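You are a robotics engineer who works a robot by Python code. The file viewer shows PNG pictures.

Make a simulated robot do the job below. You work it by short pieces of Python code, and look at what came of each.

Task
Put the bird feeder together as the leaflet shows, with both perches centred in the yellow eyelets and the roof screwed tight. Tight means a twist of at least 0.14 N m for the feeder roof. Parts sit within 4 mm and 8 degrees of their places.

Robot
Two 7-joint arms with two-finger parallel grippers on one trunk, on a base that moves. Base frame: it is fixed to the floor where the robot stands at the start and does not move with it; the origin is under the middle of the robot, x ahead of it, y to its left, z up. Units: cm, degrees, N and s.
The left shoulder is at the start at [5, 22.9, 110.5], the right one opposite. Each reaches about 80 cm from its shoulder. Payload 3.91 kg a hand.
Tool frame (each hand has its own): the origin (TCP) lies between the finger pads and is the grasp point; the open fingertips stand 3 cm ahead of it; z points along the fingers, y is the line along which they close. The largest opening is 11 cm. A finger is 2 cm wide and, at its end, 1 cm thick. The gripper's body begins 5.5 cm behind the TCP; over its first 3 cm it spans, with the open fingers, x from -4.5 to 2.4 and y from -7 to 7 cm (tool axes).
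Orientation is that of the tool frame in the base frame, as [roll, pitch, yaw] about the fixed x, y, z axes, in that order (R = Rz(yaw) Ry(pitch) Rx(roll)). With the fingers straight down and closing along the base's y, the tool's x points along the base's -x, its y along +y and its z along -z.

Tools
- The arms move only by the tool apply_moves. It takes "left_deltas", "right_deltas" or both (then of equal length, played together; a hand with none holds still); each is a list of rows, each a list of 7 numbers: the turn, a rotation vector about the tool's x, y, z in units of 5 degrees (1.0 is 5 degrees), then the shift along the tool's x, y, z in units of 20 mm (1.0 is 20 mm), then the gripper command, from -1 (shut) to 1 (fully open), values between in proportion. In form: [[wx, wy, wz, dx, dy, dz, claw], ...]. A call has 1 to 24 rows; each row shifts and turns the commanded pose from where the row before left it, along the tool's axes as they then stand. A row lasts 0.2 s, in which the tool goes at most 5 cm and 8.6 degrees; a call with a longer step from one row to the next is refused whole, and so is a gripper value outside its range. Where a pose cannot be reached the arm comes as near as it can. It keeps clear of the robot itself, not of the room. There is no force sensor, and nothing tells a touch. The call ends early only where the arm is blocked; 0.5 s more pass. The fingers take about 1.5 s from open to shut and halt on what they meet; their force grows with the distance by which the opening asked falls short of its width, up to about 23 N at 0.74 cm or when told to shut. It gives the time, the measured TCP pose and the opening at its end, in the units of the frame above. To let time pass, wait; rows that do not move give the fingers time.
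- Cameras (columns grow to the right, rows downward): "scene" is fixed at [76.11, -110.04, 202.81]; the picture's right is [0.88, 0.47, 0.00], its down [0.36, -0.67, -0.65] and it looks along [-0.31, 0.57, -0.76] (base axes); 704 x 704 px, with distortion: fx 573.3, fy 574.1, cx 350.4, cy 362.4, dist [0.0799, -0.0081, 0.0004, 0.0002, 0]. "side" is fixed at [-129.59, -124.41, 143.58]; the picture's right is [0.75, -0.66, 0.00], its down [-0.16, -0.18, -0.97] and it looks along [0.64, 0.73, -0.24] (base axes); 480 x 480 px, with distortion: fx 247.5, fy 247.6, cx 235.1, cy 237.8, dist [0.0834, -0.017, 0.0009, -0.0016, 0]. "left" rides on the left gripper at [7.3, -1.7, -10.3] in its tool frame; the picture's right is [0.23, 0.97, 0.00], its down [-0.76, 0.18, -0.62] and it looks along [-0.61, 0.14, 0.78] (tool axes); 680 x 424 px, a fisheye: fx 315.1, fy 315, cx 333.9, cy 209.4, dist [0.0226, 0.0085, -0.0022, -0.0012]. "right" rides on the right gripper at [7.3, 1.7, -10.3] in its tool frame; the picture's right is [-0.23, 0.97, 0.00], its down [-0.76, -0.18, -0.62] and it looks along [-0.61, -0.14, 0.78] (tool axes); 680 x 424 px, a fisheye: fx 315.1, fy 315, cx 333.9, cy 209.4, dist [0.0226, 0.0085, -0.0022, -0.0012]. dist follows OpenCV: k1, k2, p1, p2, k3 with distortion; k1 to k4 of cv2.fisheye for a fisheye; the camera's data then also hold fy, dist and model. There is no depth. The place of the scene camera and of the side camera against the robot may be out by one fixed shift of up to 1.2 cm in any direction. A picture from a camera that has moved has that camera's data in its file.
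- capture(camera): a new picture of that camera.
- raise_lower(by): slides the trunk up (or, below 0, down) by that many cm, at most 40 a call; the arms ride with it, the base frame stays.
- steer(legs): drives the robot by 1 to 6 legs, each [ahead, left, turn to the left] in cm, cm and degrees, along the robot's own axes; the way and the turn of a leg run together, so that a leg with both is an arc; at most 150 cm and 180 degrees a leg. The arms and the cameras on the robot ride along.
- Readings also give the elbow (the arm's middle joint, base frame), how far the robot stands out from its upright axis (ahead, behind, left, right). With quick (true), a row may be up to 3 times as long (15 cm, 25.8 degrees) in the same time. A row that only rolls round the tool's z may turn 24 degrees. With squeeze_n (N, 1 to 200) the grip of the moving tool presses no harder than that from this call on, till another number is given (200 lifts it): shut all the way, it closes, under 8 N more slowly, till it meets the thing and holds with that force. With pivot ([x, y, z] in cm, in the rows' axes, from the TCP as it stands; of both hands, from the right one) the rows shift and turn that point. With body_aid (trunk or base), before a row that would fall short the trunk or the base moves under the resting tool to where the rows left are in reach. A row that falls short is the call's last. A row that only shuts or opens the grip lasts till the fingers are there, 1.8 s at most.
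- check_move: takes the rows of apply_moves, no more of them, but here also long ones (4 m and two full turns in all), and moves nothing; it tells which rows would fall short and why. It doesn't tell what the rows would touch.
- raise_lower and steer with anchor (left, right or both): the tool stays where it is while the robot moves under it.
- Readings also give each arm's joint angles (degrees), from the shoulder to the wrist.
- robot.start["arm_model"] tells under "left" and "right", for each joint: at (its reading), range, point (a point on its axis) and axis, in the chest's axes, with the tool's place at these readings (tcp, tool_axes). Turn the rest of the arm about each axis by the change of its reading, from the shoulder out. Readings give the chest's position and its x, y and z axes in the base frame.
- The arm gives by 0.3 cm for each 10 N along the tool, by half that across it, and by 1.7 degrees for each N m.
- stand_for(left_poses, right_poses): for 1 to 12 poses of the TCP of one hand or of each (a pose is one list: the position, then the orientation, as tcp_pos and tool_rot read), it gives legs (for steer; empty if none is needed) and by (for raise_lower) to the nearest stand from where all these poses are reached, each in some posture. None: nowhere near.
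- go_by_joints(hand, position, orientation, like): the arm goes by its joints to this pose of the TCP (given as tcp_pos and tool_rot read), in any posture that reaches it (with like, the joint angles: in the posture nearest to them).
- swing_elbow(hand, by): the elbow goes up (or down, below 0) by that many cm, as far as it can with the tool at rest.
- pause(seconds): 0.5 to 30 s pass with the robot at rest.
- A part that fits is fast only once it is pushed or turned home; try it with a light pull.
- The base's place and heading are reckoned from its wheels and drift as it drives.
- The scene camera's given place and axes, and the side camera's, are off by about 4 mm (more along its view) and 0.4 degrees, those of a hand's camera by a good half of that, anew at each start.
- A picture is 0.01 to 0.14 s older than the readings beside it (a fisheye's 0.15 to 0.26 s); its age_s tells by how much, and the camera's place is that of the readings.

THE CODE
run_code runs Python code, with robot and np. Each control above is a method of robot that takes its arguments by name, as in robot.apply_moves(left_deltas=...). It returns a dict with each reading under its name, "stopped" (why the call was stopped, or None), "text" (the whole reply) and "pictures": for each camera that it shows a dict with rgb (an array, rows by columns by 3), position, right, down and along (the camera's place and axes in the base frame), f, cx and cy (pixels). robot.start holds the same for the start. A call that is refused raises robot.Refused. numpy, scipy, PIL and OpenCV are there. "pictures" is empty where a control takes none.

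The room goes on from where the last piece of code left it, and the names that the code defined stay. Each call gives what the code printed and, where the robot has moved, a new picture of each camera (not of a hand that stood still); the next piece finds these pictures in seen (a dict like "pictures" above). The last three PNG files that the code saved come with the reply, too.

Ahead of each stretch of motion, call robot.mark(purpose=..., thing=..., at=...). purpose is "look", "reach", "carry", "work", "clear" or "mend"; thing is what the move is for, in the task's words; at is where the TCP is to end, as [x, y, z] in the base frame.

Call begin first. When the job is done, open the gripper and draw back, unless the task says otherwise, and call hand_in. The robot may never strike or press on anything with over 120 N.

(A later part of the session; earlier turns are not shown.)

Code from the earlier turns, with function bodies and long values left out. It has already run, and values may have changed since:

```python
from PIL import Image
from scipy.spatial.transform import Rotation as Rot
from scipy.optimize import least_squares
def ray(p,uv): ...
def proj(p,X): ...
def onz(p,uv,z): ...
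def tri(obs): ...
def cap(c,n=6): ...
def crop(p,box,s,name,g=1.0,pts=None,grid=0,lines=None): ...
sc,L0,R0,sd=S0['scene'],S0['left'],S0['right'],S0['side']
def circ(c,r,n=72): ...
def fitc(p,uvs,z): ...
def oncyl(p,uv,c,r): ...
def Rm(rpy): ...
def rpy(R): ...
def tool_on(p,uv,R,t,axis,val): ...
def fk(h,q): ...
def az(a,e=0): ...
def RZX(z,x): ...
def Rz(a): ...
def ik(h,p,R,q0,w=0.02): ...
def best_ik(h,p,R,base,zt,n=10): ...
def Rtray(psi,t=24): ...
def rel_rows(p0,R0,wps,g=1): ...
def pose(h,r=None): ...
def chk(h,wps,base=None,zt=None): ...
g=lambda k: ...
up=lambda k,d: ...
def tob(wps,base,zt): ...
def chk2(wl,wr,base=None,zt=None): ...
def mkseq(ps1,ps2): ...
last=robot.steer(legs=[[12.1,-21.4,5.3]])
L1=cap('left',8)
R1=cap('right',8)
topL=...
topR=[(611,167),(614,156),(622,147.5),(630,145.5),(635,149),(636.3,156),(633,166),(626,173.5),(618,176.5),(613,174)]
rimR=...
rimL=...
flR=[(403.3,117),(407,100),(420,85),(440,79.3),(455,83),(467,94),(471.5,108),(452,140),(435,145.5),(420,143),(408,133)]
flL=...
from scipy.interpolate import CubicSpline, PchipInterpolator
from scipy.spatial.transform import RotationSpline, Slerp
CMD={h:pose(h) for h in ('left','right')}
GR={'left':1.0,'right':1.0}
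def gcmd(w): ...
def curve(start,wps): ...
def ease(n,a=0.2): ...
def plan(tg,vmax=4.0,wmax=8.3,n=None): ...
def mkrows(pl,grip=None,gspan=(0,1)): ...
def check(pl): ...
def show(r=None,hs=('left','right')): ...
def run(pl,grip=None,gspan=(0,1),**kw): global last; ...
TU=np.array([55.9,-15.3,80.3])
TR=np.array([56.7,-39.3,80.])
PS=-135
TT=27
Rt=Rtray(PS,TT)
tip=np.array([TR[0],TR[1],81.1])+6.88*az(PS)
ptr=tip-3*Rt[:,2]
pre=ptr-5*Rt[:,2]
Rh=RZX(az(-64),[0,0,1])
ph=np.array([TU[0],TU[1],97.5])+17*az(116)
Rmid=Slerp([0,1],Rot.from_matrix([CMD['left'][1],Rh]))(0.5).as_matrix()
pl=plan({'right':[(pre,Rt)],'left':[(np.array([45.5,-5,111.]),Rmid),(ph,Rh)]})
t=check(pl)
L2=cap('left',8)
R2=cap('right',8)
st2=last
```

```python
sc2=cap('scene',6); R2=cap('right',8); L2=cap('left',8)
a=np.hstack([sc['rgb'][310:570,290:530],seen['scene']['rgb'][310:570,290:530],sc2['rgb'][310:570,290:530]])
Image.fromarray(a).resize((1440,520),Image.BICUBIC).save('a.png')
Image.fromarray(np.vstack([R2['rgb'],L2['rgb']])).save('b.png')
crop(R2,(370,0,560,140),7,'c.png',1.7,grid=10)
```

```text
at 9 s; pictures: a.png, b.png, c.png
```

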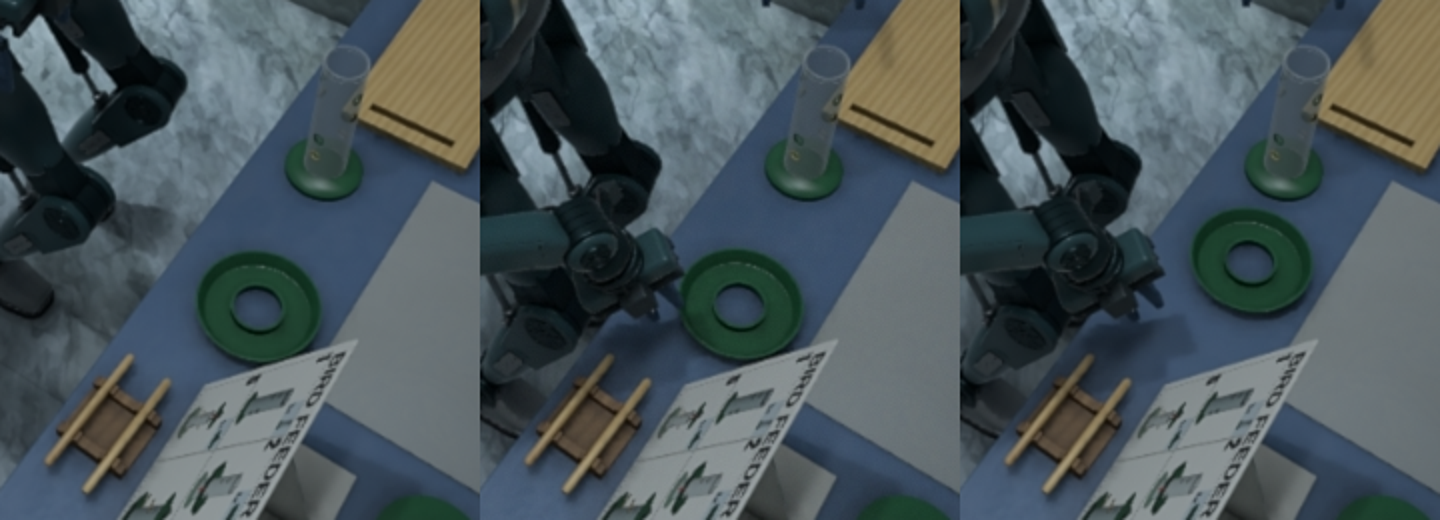

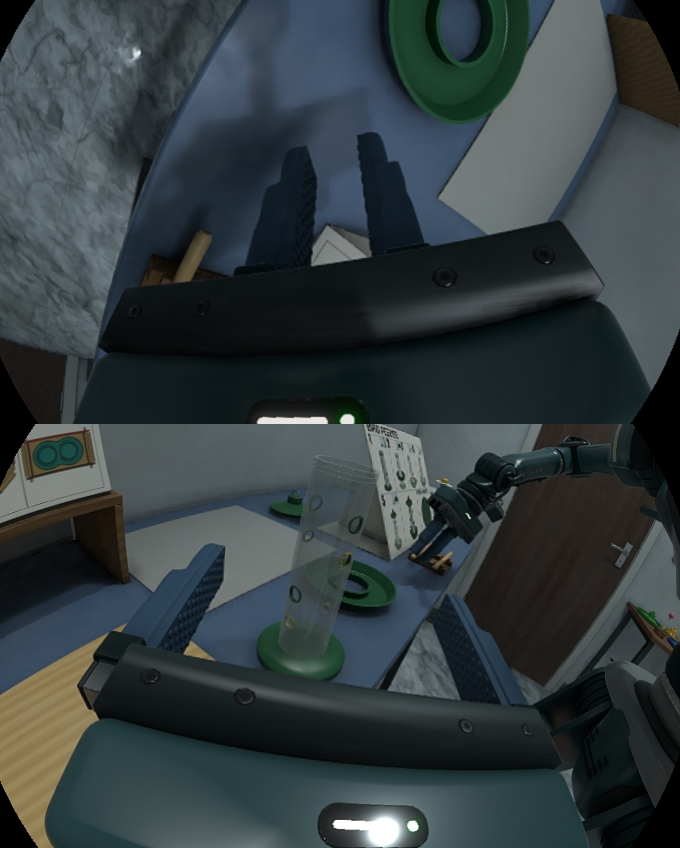

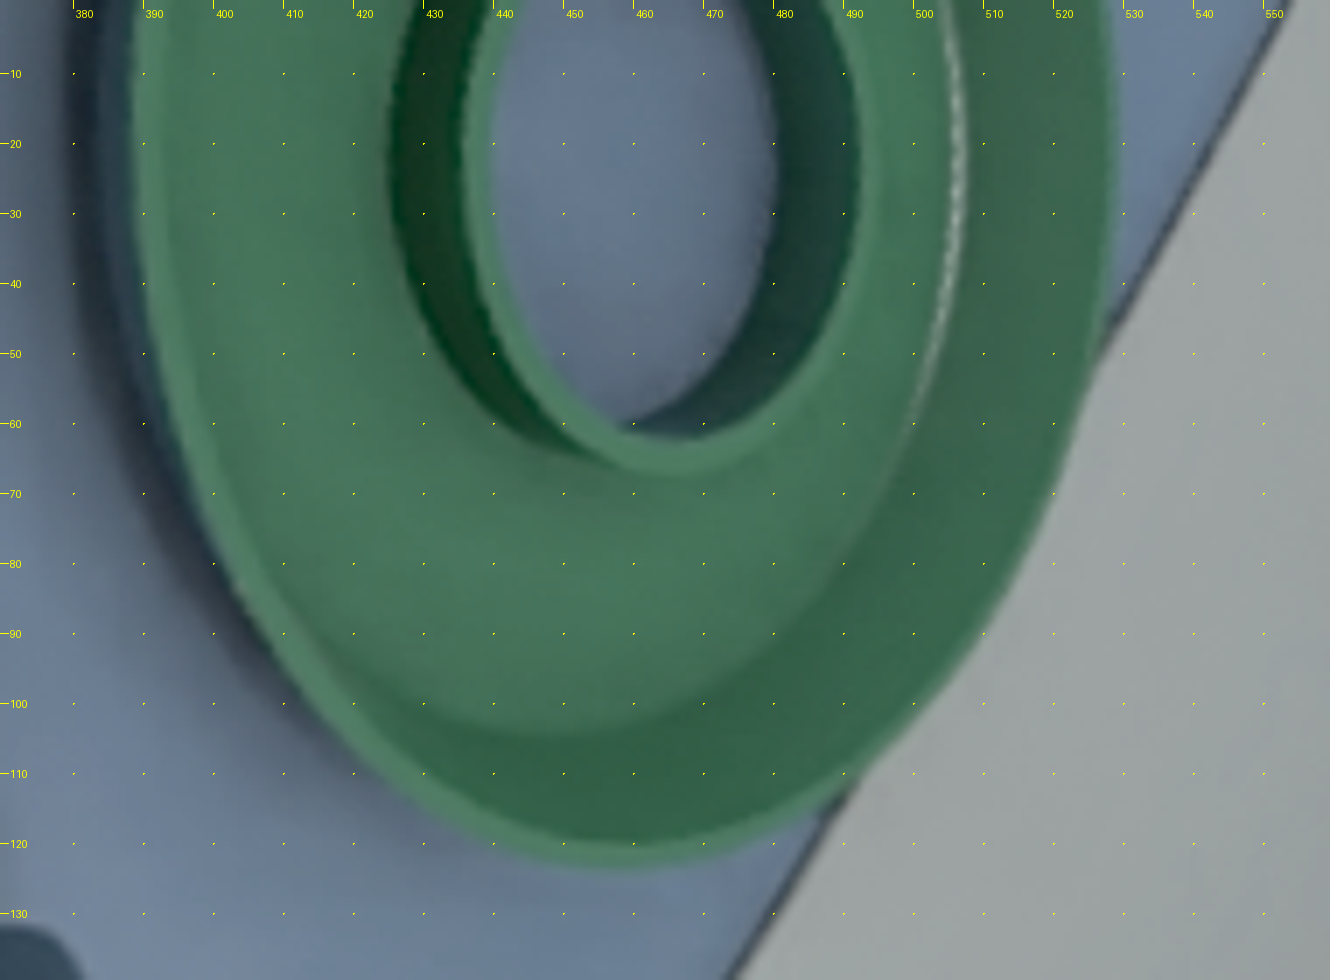

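```python
VIEWS={'L0':L0,'R0':R0,'L1':L1,'R1':R1,'L2':L2,'R2':R2}
def corr(p,d,e=None,od=None):
    M=np.array([p['right'],p['down'],p['along']]).T
    U,_,Vt=np.linalg.svd(M); M=U@Vt
    pos=p['position']+M@d[:3]; M2=M@Rot.from_rotvec(np.radians(d[3:])).as_matrix()
    if e is not None:
        Re=Rot.from_rotvec(np.radians(e[3:])).as_matrix(); pos=pos+e[:3]; M2=Re@M2
    if od is not None:
        Ro=Rz(od[2]); pos=Ro@pos+[od[0],od[1],0]; M2=Ro@M2
    q=dict(p); q.update(position=pos,right=M2[:,0],down=M2[:,1],along=M2[:,2]); return q
def cdist(p,C,uvs):
    P2=proj(p,C); A=P2[:-1];D=P2[1:]-A; uvs=np.array(uvs,float)
    W=uvs[:,None]-A[None]; t=np.clip((W*D).sum(2)/np.maximum((D*D).sum(1),1e-12),0,1); E=W-t[...,None]*D
    dd=np.linalg.norm(E,axis=2); i=dd.argmin(1); k=np.arange(len(uvs))
    return dd[k,i]*np.sign(D[i,0]*W[k,i,1]-D[i,1]*W[k,i,0])
class Par:
    def __init__(s): s.v={}; s.pr={}
    def add(s,k,v,sig=None):
        s.v[k]=np.atleast_1d(np.array(v,float))
        if sig is not None: s.pr[k]=(s.v[k].copy(),np.broadcast_to(np.array(sig,float),s.v[k].shape))
    def solve(s,f):
        ks=list(s.v); ix=np.cumsum([0]+[len(s.v[k]) for k in ks])
        un=lambda x:{k:x[ix[i]:ix[i+1]] for i,k in enumerate(ks)}
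        def F(x):
            v=un(x); return np.concatenate([np.ravel(a) for a in f(v).values()]+[(v[k]-m)/sg for k,(m,sg) in s.pr.items()])
        r=least_squares(F,np.concatenate([s.v[k] for k in ks]),loss='soft_l1',f_scale=2.0,max_nfev=40)
        s.v=un(r.x); s.sd=un(np.sqrt(np.diag(np.linalg.pinv(r.jac.T@r.jac)))); s.res=f(s.v); return r
    def rep(s,skip='e_'):
        for k in s.v:
            if not k.startswith(skip): print(k,np.round(s.v[k],2),'+-',np.round(s.sd[k],2))
        print({k:round(float(np.sqrt(np.mean(np.square(a)))),1) for k,a in s.res.items()})
PT={'matA':{'L0':(79.5,196),'L1':(164.3,107.3),'R1':(400.8,159),'R2':(437.3,197.3),'L2':(337,124.7)},
'matB':{'R1':(556.7,161.7),'L1':(352.5,176.3)},
'board':{'R1':(566.3,177.5),'L1':(360.7,199.3)},
'leaf':{'L0':(46.7,146.5),'R0':(296.5,234.2),'R1':(370.8,113),'R2':(326.5,224),'L2':(390.3,135.5)}}
EY=[('R1',0,180,(557.2,111.3)),('L1',0,180,(340.7,102.3)),('L2',0,180,(326.7,182.7)),('L2',0,0,(289.2,197.5)),
('R1',1,180,(567.8,118.8)),('L1',1,180,(341.3,111)),('L2',1,0,(295,169.7)),('R1',1,0,(586.7,128.3)),
('L2',2,90,(345,135.3)),('L1',2,90,(374,121.7)),('L0',2,90,(205.3,227)),('L2',2,270,(308,111)),
('L2',3,90,(355.3,100.6)),('L1',3,90,(377,133.2)),('R1',3,90,(613.5,131.5)),('L2',3,270,(315.6,78.2)),('R1',3,270,(597.5,160))]
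CI=[('L1','top',topL),('R1','top',topR),('L2','top',[(315,32.5),(322,31),(340,34),(360,39.5),(330,39),(350,45),(370,49.3)]),
('R1','rimA',rimR),('L1','rimA',rimL),('R1','flA',flR),('L1','flA',flL),
('L0','rimA',[(59,148),(66,131),(82,124.5),(105,133),(122,154),(129,176),(123,195),(108,202),(85,193),(67,173)]),
('R0','rimA',[(321,235),(330,214),(350,201),(366,199),(390,205),(405.5,225),(402,243),(335,255)]),
('R2','rimB',[(388.2,10),(388.8,30),(391.7,50),(397.2,70),(407.3,90),(420,106),(440,120),(457,123.8),(475,120.3),(490,111.8),(505,96.7),(517,77),(526.3,50),(529,20)]),
('R2','flB',[(420,95),(435,102.3),(448,104.3),(465,101.3),(480,91.5),(493,75),(502,52),(506,25),(505,5)]),
('R2','colB',[(439.5,20),(440.6,35),(446,49),(455,59),(465,62),(477,58.5),(486,49),(491,36),(492.5,22),(490,8)]),
('R2','colB0',[(476,3),(479.5,12),(480.5,22),(479,36),(474,49),(466,57)]),
('L2','rimB',[(360,137.7),(375,144),(388,153),(396,166),(393,176),(383,181.3),(370,182.5),(350,180.5)]),
('L2','flB',[(352,146.8),(362,150),(370,153.5),(381,160.5),(386.5,169)]),
]
B=Par()
B.add('cL',np.zeros(6),[.2]*3+[.2]*3);B.add('cR',np.zeros(6),[.2]*3+[.2]*3);B.add('od',[0,0,0],[.5,.5,.5])
for k in VIEWS:B.add('e_'+k,np.zeros(6),[.04]*3+[.06]*3)
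for k,o in PT.items(): B.add(k,tri([(VIEWS[v],uv) for v,uv in o.items()])[0])
B.add('tube',[55.9,-15.3,71,2.75]);B.add('ez',[86,89.3,93.8,97.3]);B.add('top',[101.5,2.7])
B.add('trA',[56.7,-39.3]);B.add('trB',[56.7,-31]);B.add('rim',[82.2,7.58]);B.add('fl',[80.45,6.4]);B.add('col',[81.5,3.0,80.2])
def cams(v): return {k:corr(p,v['c'+k[0]],v['e_'+k],v['od'] if k[1:]=='0' else None) for k,p in VIEWS.items()}
def circs(v): return {'top':((*v['tube'][:2],v['top'][0]),v['top'][1]),'rimA':((*v['trA'],v['rim'][0]),v['rim'][1]),'rimB':((*v['trB'],v['rim'][0]),v['rim'][1]),
 'flA':((*v['trA'],v['fl'][0]),v['fl'][1]),'flB':((*v['trB'],v['fl'][0]),v['fl'][1]),'colB':((*v['trB'],v['col'][0]),v['col'][1]),'colB0':((*v['trB'],v['col'][2]),v['col'][1])}
def eye(v,i,a): return np.array([*v['tube'][:2],v['ez'][i]])+v['tube'][3]*az(v['tube'][2]+a)
def fB(v):
    C=cams(v); out={}; cs=circs(v)
    for k,o in PT.items():
        for w,uv in o.items(): out[k+w]=(proj(C[w],v[k])[0]-uv)/.5
    for w,i,a,uv in EY: out[f'ey{w}{i}{a}']=(proj(C[w],eye(v,i,a))[0]-uv)/.5
    for w,k,uvs in CI: out[k+w]=cdist(C[w],circ(*cs[k],n=120),uvs)/.6
    return out
B.solve(fB);B.rep()
C=cams(B.v)
Rr=Rm(st2['right_tool_rot']);pr=np.array(st2['right_tcp_pos'])
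print('tips',tool_on(C['R2'],[(306.3,145.5),(316.2,177),(357,134.5)],Rr,pr,2,3))
```

```text
cL [ 0.   -0.14 -0.12 -0.12  0.06 -0.15] +- [0.12 0.08 0.16 0.1  0.09 0.11]
cR [-0.09  0.04  0.41 -0.04  0.05 -0.13] +- [0.1  0.11 0.17 0.11 0.14 0.12]
od [-0.02  0.19  0.13] +- [0.16 0.19 0.18]
matA [ 65.71 -46.25  80.3 ] +- [0.16 0.12 0.16]
matB [ 69.12 -10.64  80.5 ] +- [0.27 0.18 0.37]
board [72.41 -7.86 82.12] +- [0.3  0.21 0.38]
leaf [ 55.6  -51.37  80.57] +- [0.14 0.14 0.17]
tube [ 55.85 -15.37  70.06   2.66] +- [0.12 0.08 0.47 0.02]
ez [85.72 89.04 93.64 96.99] +- [0.14 0.14 0.12 0.12]
top [101.54   2.67] +- [0.12 0.02]
trA [ 56.86 -39.35] +- [0.12 0.1 ]
trB [ 57.62 -33.39] +- [0.12 0.09]
rim [82.07  7.57] +- [0.13 0.03]
fl [80.51  6.41] +- [0.14 0.03]
col [81.52  2.91 80.35] +- [0.13 0.02 0.14]
{'matAL0': 1.9, 'matAL1': 1.3, 'matAR1': 0.7, 'matAR2': 0.4, 'matAL2': 1.0, 'matBR1': 0.2, 'matBL1': 0.2, 'boardR1': 0.1, 'boardL1': 0.1, 'leafL0': 0.5, 'leafR0': 0.4, 'leafR1': 0.8, 'leafR2': 0.6, 'leafL2': 0.7, 'eyR10180': 0.4, 'eyL10180': 1.1, 'eyL20180': 1.7, 'eyL200': 0.7, 'eyR11180': 0.2, 'eyL11180': 0.6, 'eyL210': 0.3, 'eyR110': 0.3, 'eyL2290': 0.8, 'eyL1290': 0.4, 'eyL0290': 0.6, 'eyL22270': 0.7, 'eyL2390': 0.5, 'eyL1390': 0.7, 'eyR1390': 0.5, 'eyL23270': 1.5, 'eyR13270': 0.3, 'topL1': 1.0, 'topR1': 0.9, 'topL2': 0.6, 'rimAR1': 0.7, 'rimAL1': 0.4, 'flAR1': 0.8, 'flAL1': 0.6, 'rimAL0': 1.3, 'rimAR0': 1.1, 'rimBR2': 0.6, 'flBR2': 0.9, 'colBR2': 0.6, 'colB0R2': 0.5, 'rimBL2': 0.4, 'flBL2': 1.5}
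tips [[ 0.92 -1.26  3.  ]
 [-0.88 -1.25  3.  ]
 [ 0.94  1.15  3.  ]]
at 9 s; pictures: none, as the robot has not moved
```

```python
TR=np.array([57.62,-33.39,80.2]); PS=-122; TT=29
Rt=Rtray(PS,TT); tip=np.array([TR[0],TR[1],81.1])+(7.40-0.97*np.tan(np.radians(TT)))*az(PS); ptr=tip-3*Rt[:,2]
robot.mark(purpose='reach',thing='feeder tray',at=list(map(float,ptr)))
pl=plan({'right':[(ptr-4*Rt[:,2]+[-.3,-.9,0],Rt),(ptr-2.2*Rt[:,2],Rt),(ptr,Rt)]},vmax=2.0)
print(len(pl['right']),check(pl))
run(pl,grip={'right':gcmd(1.3)},gspan=(0,.6))
R3=cap('right',6);L3=cap('left',6);st3=last
crop(R3,(270,20,540,270),5,'a.png',1.8,grid=10)
crop(L3,(330,100,450,200),9,'b.png',1.8,grid=10)
```

```text
7 every row is in reach
t 11.0 stopped None chest [13.01, -20.54, 120.12]
right [ 53.3  -40.46  83.59] [151.0, 0.0, 148.1] open 1.32 err [ 0.09 -0.02 -0.13] [0.  0.  0.1] 
    q [25.4, 67.5, -56.0, 117.9, -118.5, 47.5, -97.3] elb [29.66, -70.06, 108.1]
at 11 s; pictures: scene, right, left, side, a.png, b.png
```

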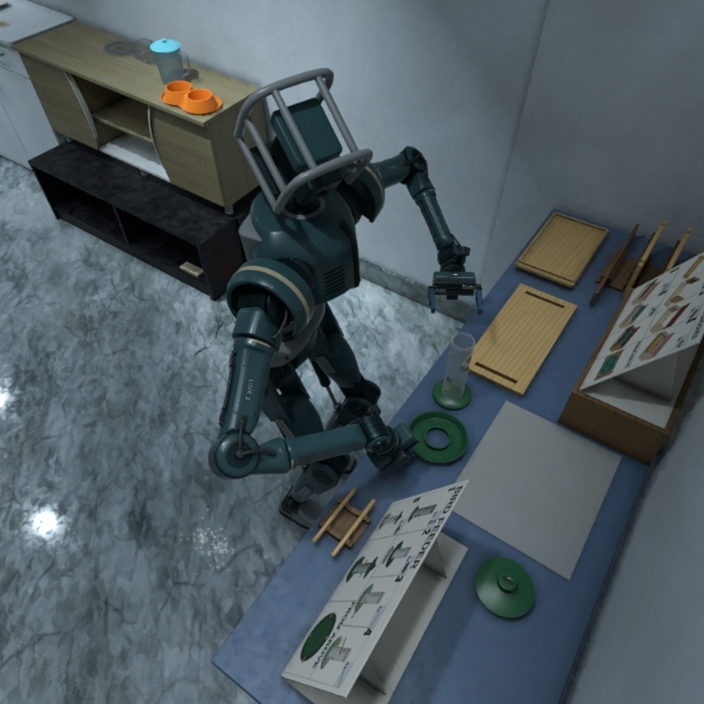

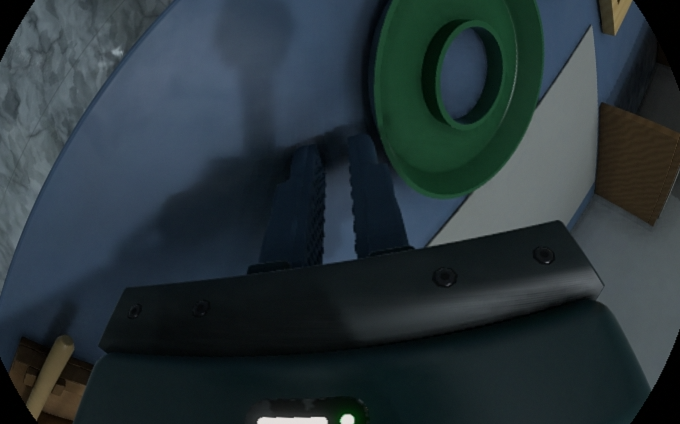

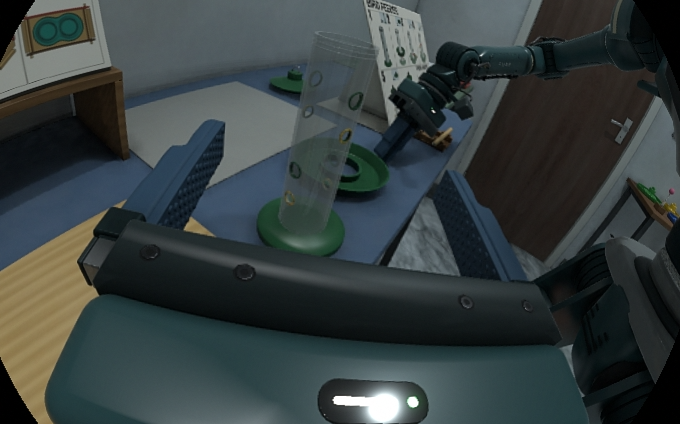

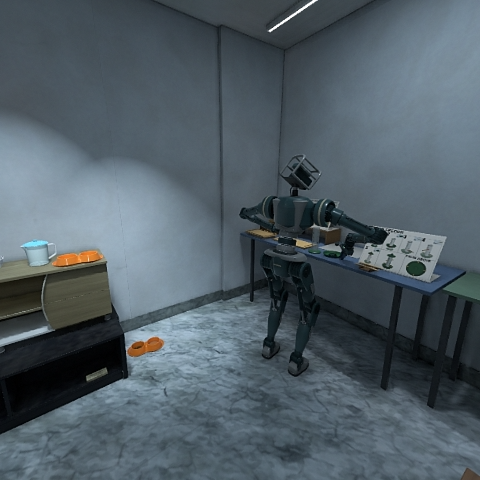

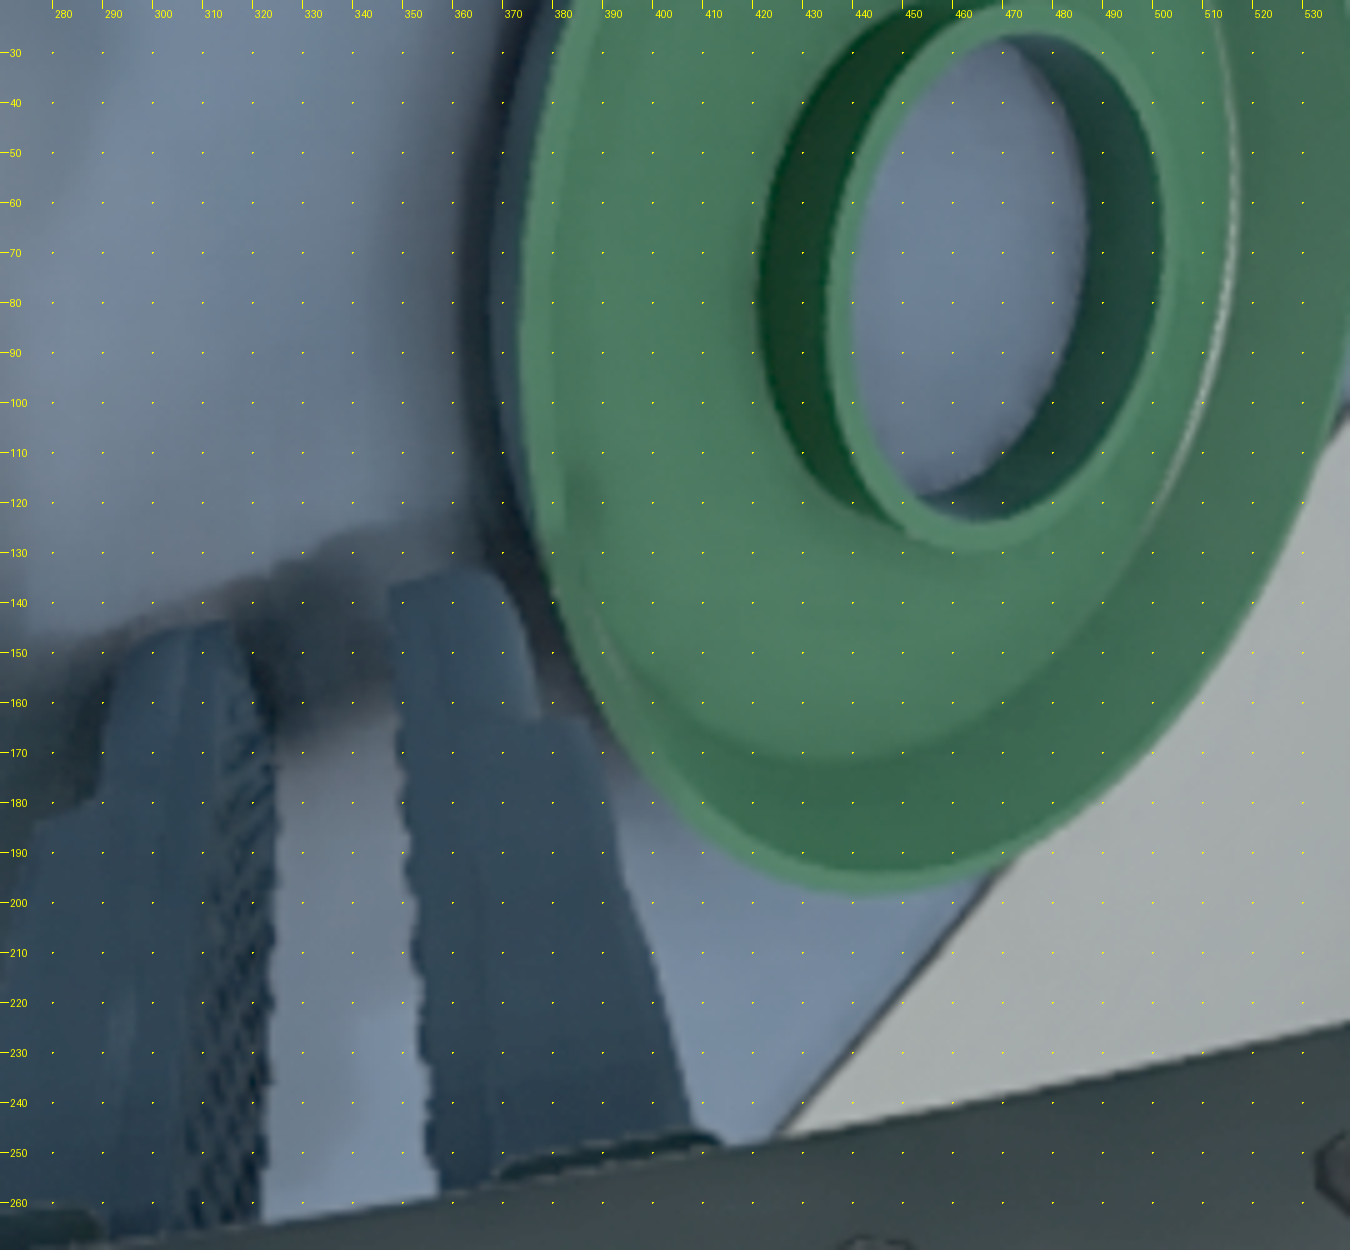

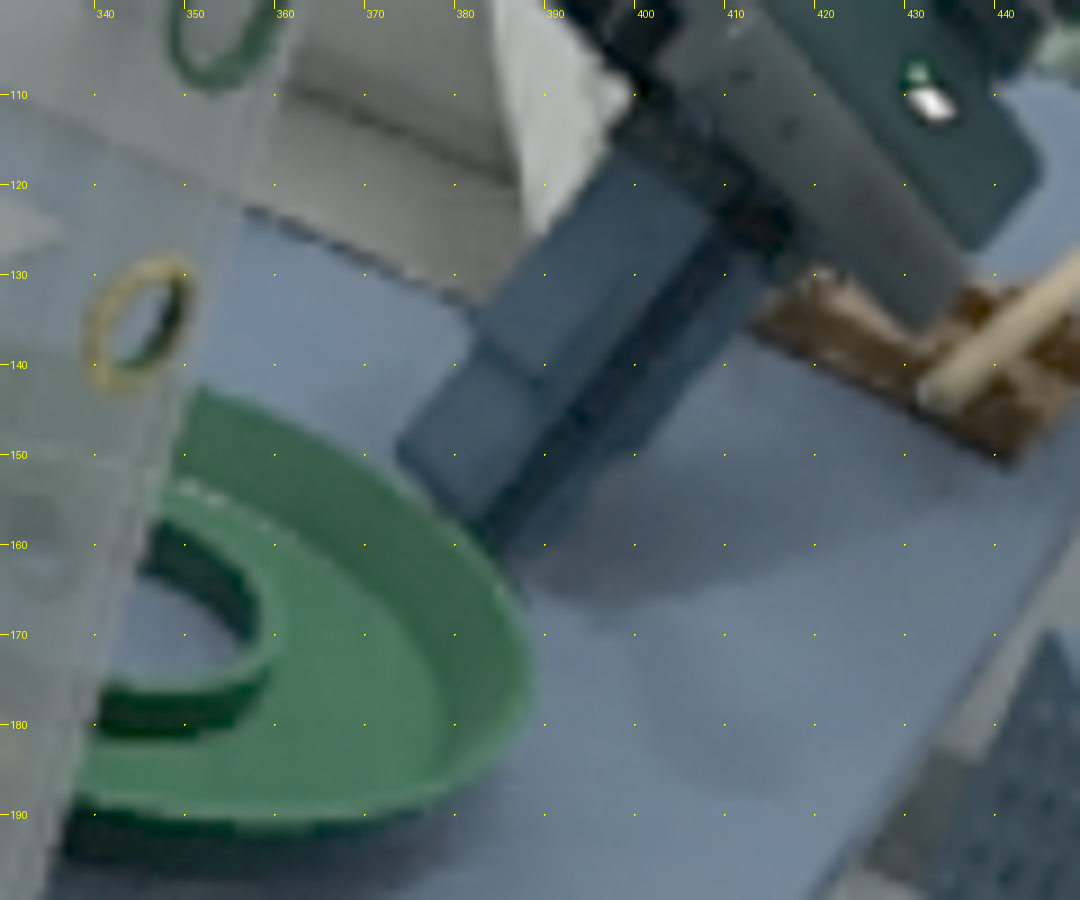

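```python
VIEWS['R3']=R3; B.add('e_R3',np.zeros(6),[.04]*3+[.06]*3); B.add('trC',[58,-31])
CI+=[('R3','rimC',[(381,25),(376,50),(373.3,85),(374.5,115),(381,145),(394,171),(415,191),(443,198.5),(470,192),(497,173),(518,144),(534,108)]),
('R3','flC',[(400,159),(415,168.5),(435,172),(458,167.5),(480,152),(498,127),(510,95),(516,60),(513,27)]),
('R3','colC',[(440,85),(442,62),(449,42),(460,30),(475,26),(490,33),(499,48),(502.5,68),(499.5,90),(491,109),(479,120.5),(466,123.7),(452,118.5),(443,104)]),
('R3','colC0',[(474,29),(482,41),(487,62),(485,85),(478,103),(467,115)]),
('L2','rimC',[(352,142.5),(365,147.5),(377,155),(386,165),(389,174),(385,183),(375,188.5),(360,190.3),(345,189.3)])]
_circs=circs
def circs(v):
    d=_circs(v); d.update({'rimC':((*v['trC'],v['rim'][0]),v['rim'][1]),'flC':((*v['trC'],v['fl'][0]),v['fl'][1]),'colC':((*v['trC'],v['col'][0]),v['col'][1]),'colC0':((*v['trC'],v['col'][2]),v['col'][1])}); return d
B.solve(fB);B.rep()
last=robot.pause(seconds=0.6)
R3b=cap('right',4)
print(np.abs(R3b['rgb'].astype(int)-R3['rgb'])[0:200,360:550].mean(), np.abs(R3b['rgb'].astype(int)-R3['rgb'])[0:200,100:290].mean())
C=cams(B.v);cs=circs(B.v)
crop(R3b,(270,0,560,230),4,'a.png',1.8,lines=[proj(C['R3'],circ(*cs[k])) for k in ('rimC','colC','flC')])
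```

```text
cL [-0.01 -0.18 -0.05 -0.13  0.07 -0.07] +- [0.12 0.07 0.16 0.1  0.09 0.11]
cR [-0.06  0.01  0.54  0.06  0.1  -0.03] +- [0.09 0.09 0.16 0.1  0.11 0.11]
od [0.07 0.16 0.12] +- [0.15 0.18 0.18]
matA [ 65.64 -46.2   80.3 ] +- [0.15 0.11 0.15]
matB [ 69.08 -10.66  80.54] +- [0.26 0.18 0.35]
board [72.36 -7.89 82.16] +- [0.29 0.21 0.37]
leaf [ 55.56 -51.27  80.58] +- [0.13 0.12 0.16]
tube [ 55.84 -15.39  69.93   2.66] +- [0.12 0.08 0.47 0.02]
ez [85.74 89.06 93.64 96.99] +- [0.14 0.13 0.12 0.12]
top [101.52   2.66] +- [0.12 0.02]
trA [ 56.83 -39.3 ] +- [0.12 0.09]
trB [ 57.61 -33.4 ] +- [0.12 0.09]
rim [82.06  7.54] +- [0.12 0.02]
fl [80.46  6.42] +- [0.13 0.02]
col [81.51  2.93 80.35] +- [0.12 0.02 0.13]
trC [ 57.94 -30.56] +- [0.12 0.09]
{'matAL0': 1.9, 'matAL1': 1.2, 'matAR1': 0.8, 'matAR2': 0.4, 'matAL2': 1.0, 'matBR1': 0.3, 'matBL1': 0.2, 'boardR1': 0.2, 'boardL1': 0.1, 'leafL0': 0.3, 'leafR0': 0.2, 'leafR1': 0.7, 'leafR2': 0.5, 'leafL2': 0.7, 'eyR10180': 0.3, 'eyL10180': 1.0, 'eyL20180': 1.8, 'eyL200': 0.7, 'eyR11180': 0.2, 'eyL11180': 0.4, 'eyL210': 0.3, 'eyR110': 0.3, 'eyL2290': 0.8, 'eyL1290': 0.5, 'eyL0290': 0.6, 'eyL22270': 0.7, 'eyL2390': 0.5, 'eyL1390': 0.8, 'eyR1390': 0.5, 'eyL23270': 1.6, 'eyR13270': 0.3, 'topL1': 1.1, 'topR1': 0.9, 'topL2': 0.7, 'rimAR1': 0.8, 'rimAL1': 0.5, 'flAR1': 0.9, 'flAL1': 0.7, 'rimAL0': 1.3, 'rimAR0': 1.1, 'rimBR2': 0.6, 'flBR2': 0.8, 'colBR2': 0.5, 'colB0R2': 0.6, 'rimBL2': 0.5, 'flBL2': 1.6, 'rimCR3': 0.8, 'flCR3': 1.2, 'colCR3': 1.3, 'colC0R3': 1.2, 'rimCL2': 0.6}
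1.8608157894736843 1.8945350877192983
at 12 s; pictures: scene, left, side, a.png
```

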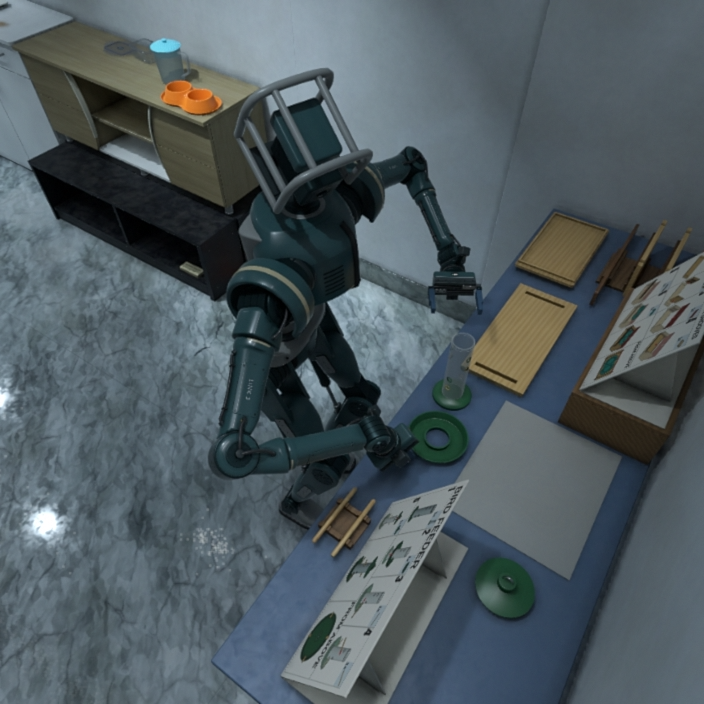

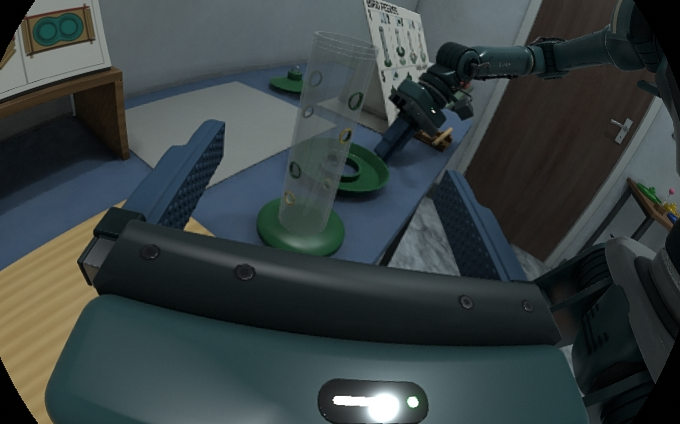

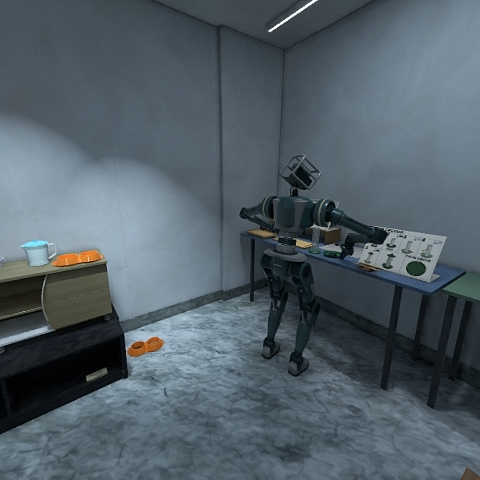

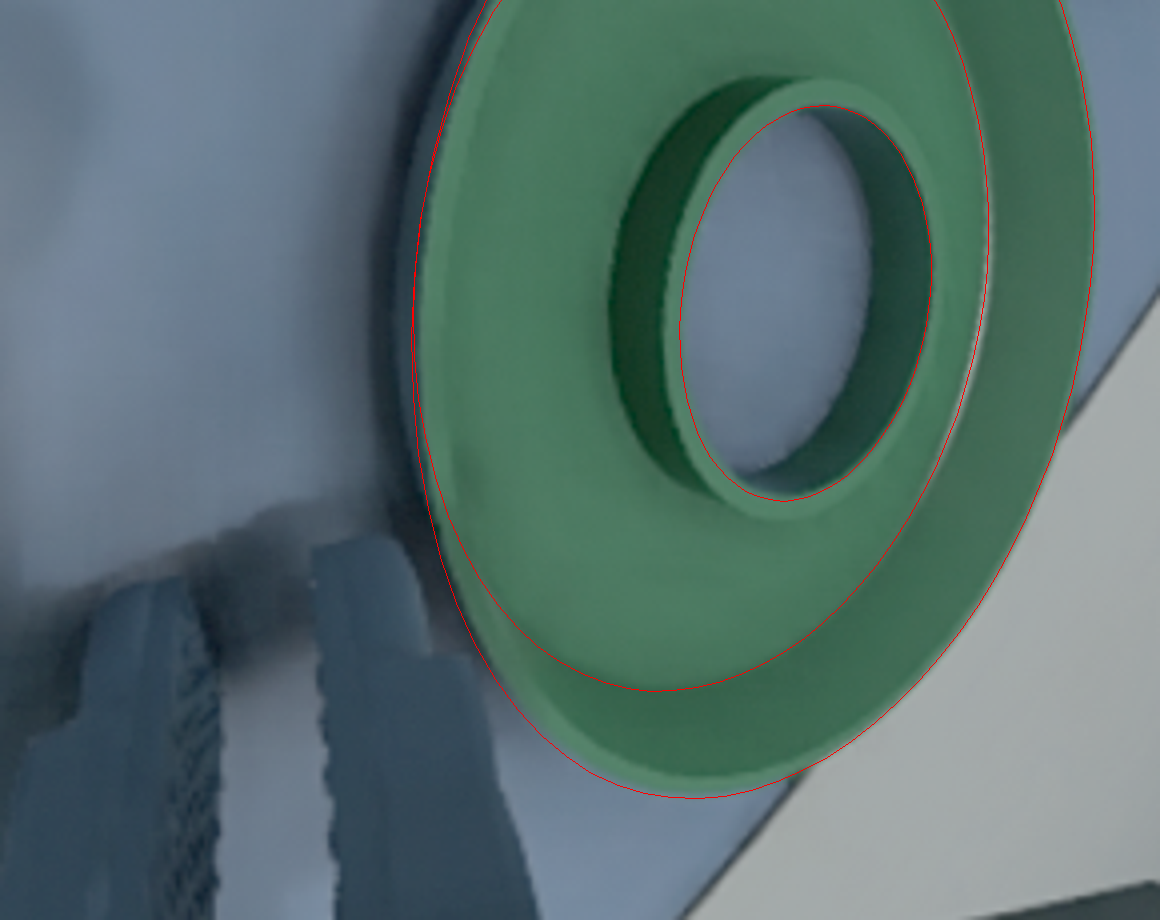

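```python
TR=np.array([57.94,-30.56,80.2]); PS=-120
p_old=CMD['right'][0].copy(); R_old=CMD['right'][1]
Rt=Rtray(PS,TT); tip=np.array([TR[0],TR[1],81.15])+(7.38-0.92*np.tan(np.radians(TT)))*az(PS); ptr=tip-3*Rt[:,2]-[.08,0,-.03]
robot.mark(purpose='mend',thing='feeder tray',at=list(map(float,ptr)))
pl=plan({'right':[(p_old-1.6*R_old[:,2]+[0,0,.2],R_old),(ptr-2.7*Rt[:,2]-[0.2,.5,0],Rt),(ptr-1.8*Rt[:,2],Rt),(ptr,Rt)]},vmax=1.5)
print(len(pl['right']),check(pl))
run(pl)
R4=cap('right',6);L4=cap('left',6);st4=last
crop(R4,(270,20,540,270),5,'a.png',1.8,grid=10)
crop(L4,(330,100,450,200),9,'b.png',1.8,grid=10)
```

```text
6 every row is in reach
t 13.2 stopped None chest [13.02, -20.54, 120.12]
right [ 53.82 -37.73  83.71] [151.0, 0.0, 149.8] open 1.32 err [ 0.12  0.04 -0.09] [ 0.  -0.  -0.2] 
    q [27.5, 62.5, -56.4, 117.3, -120.6, 51.4, -96.4] elb [30.79, -68.78, 106.5]
at 13 s; pictures: scene, right, side, a.png, b.png
```

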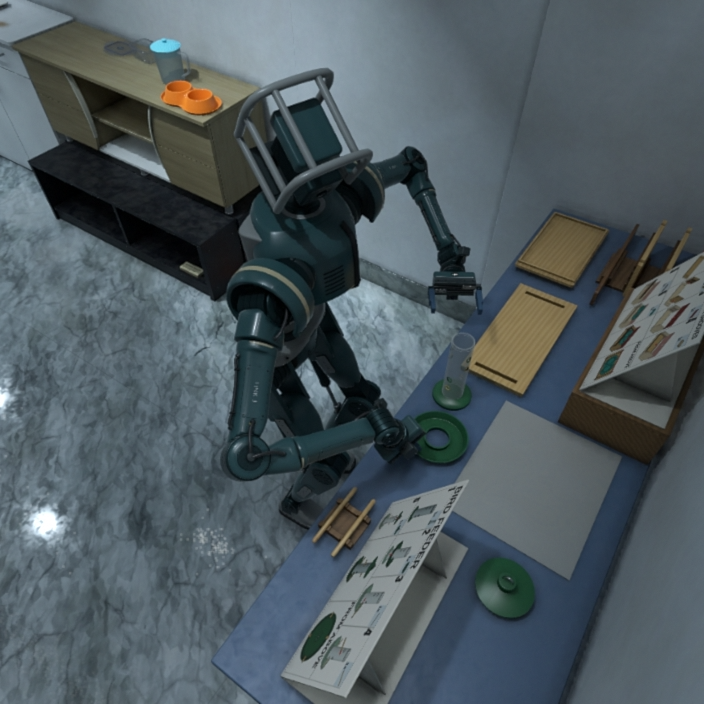

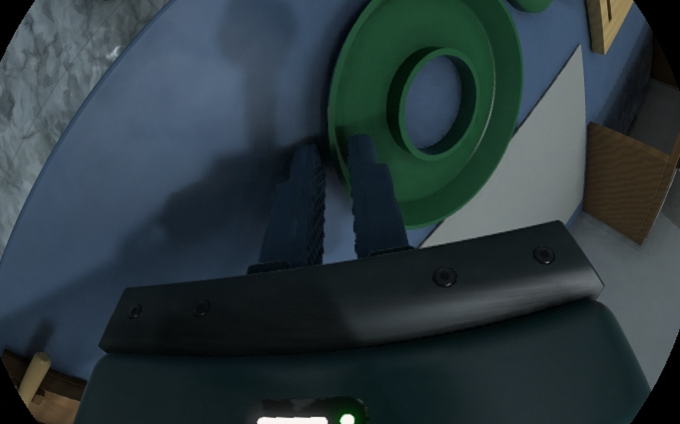

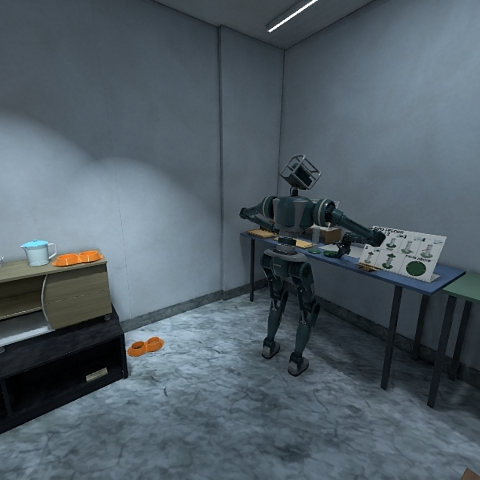

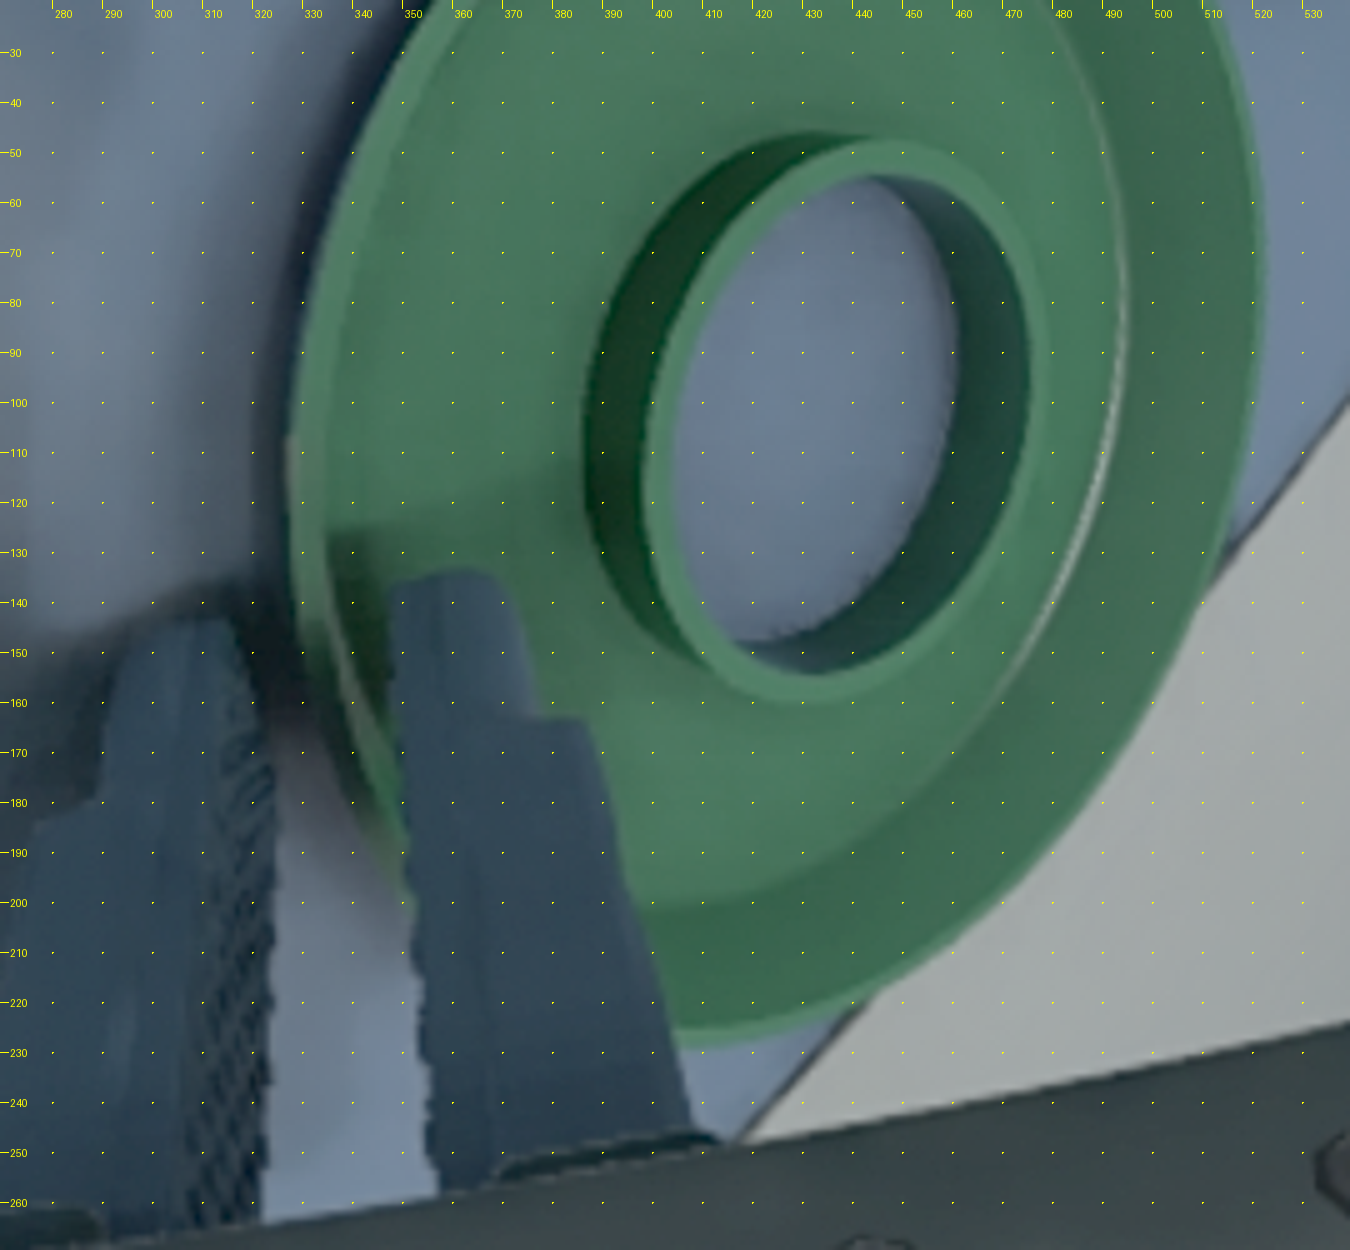

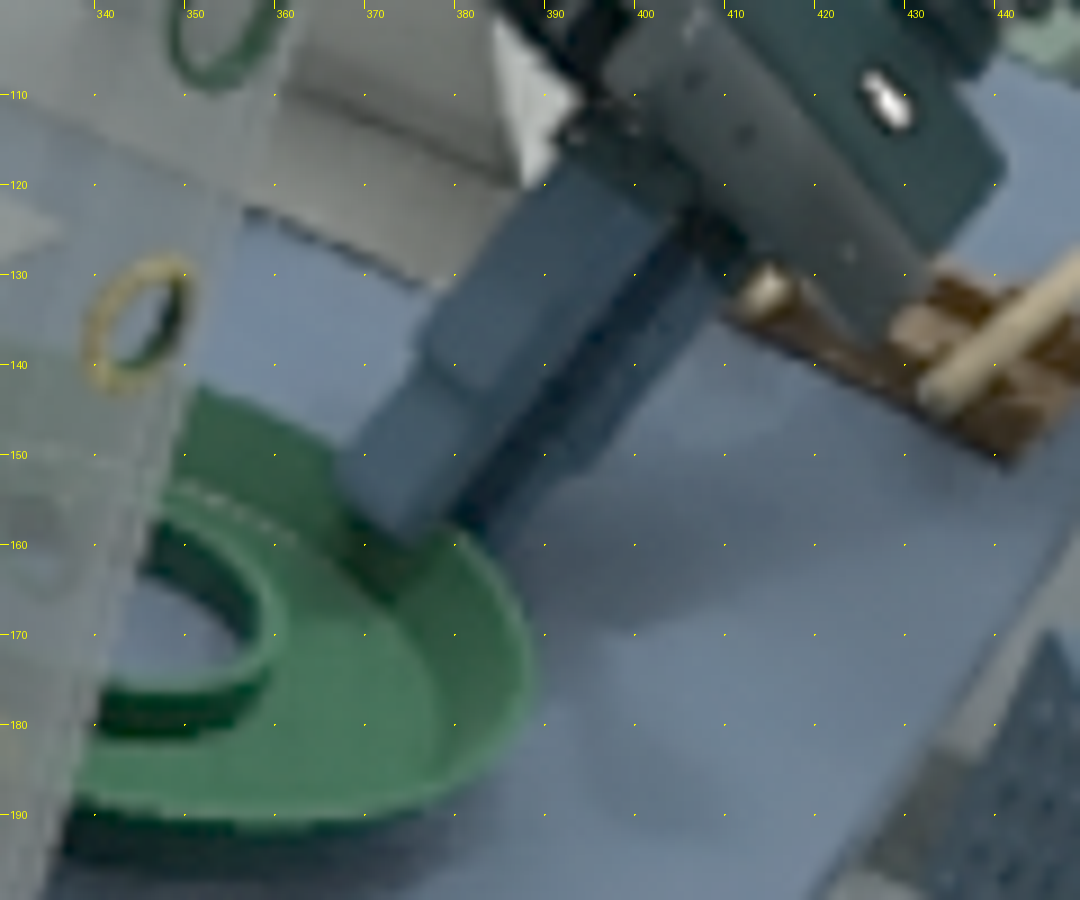

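```python
def grip(h,gv,n=1,**kw):
    global last
    last=robot.apply_moves(**{h+'_deltas':[[0,0,0,0,0,0,float(gv)]]*n},**kw); GR[h]=float(gv); show(hs=(h,))
grip('right',-1)
R5=cap('right',4); st5=last
robot.mark(purpose='carry',thing='feeder tray',at=[52.5,-23,85])
p0,R0_=CMD['right']
run(plan({'right':[(p0+[0,0,8],R0_)]},vmax=2.5))
R6=cap('right',6);L6=cap('left',6); st6=last
print(np.abs(R6['rgb'].astype(int)-R5['rgb'])[30:200,340:500].mean())
crop(R6,(300,0,560,250),5,'a.png',1.8,grid=10)
crop(L6,(300,20,480,200),7,'b.png',1.8,grid=10)
```

```text
t 13.7 stopped None chest [13.01, -20.54, 120.12]
right [ 53.8  -37.74  83.7 ] [151.2, 0.0, 149.9] open 0.41 err [ 0.1   0.03 -0.1 ] [-0.17  0.1  -0.1 ] 
    q [27.5, 62.5, -56.5, 117.3, -120.7, 51.5, -96.3] elb [30.75, -68.72, 106.56]
t 14.9 stopped None chest [13.01, -20.54, 120.11]
right [ 53.79 -37.88  91.8 ] [151.2, 0.0, 149.9] open 0.38 err [ 0.09 -0.11 -0.  ] [-0.17  0.1  -0.1 ] 
    q [34.1, 67.2, -51.4, 125.9, -112.4, 60.4, -93.1] elb [31.14, -69.94, 109.69]
7.119044117647059
at 15 s; pictures: scene, right, left, side, a.png, b.png
```

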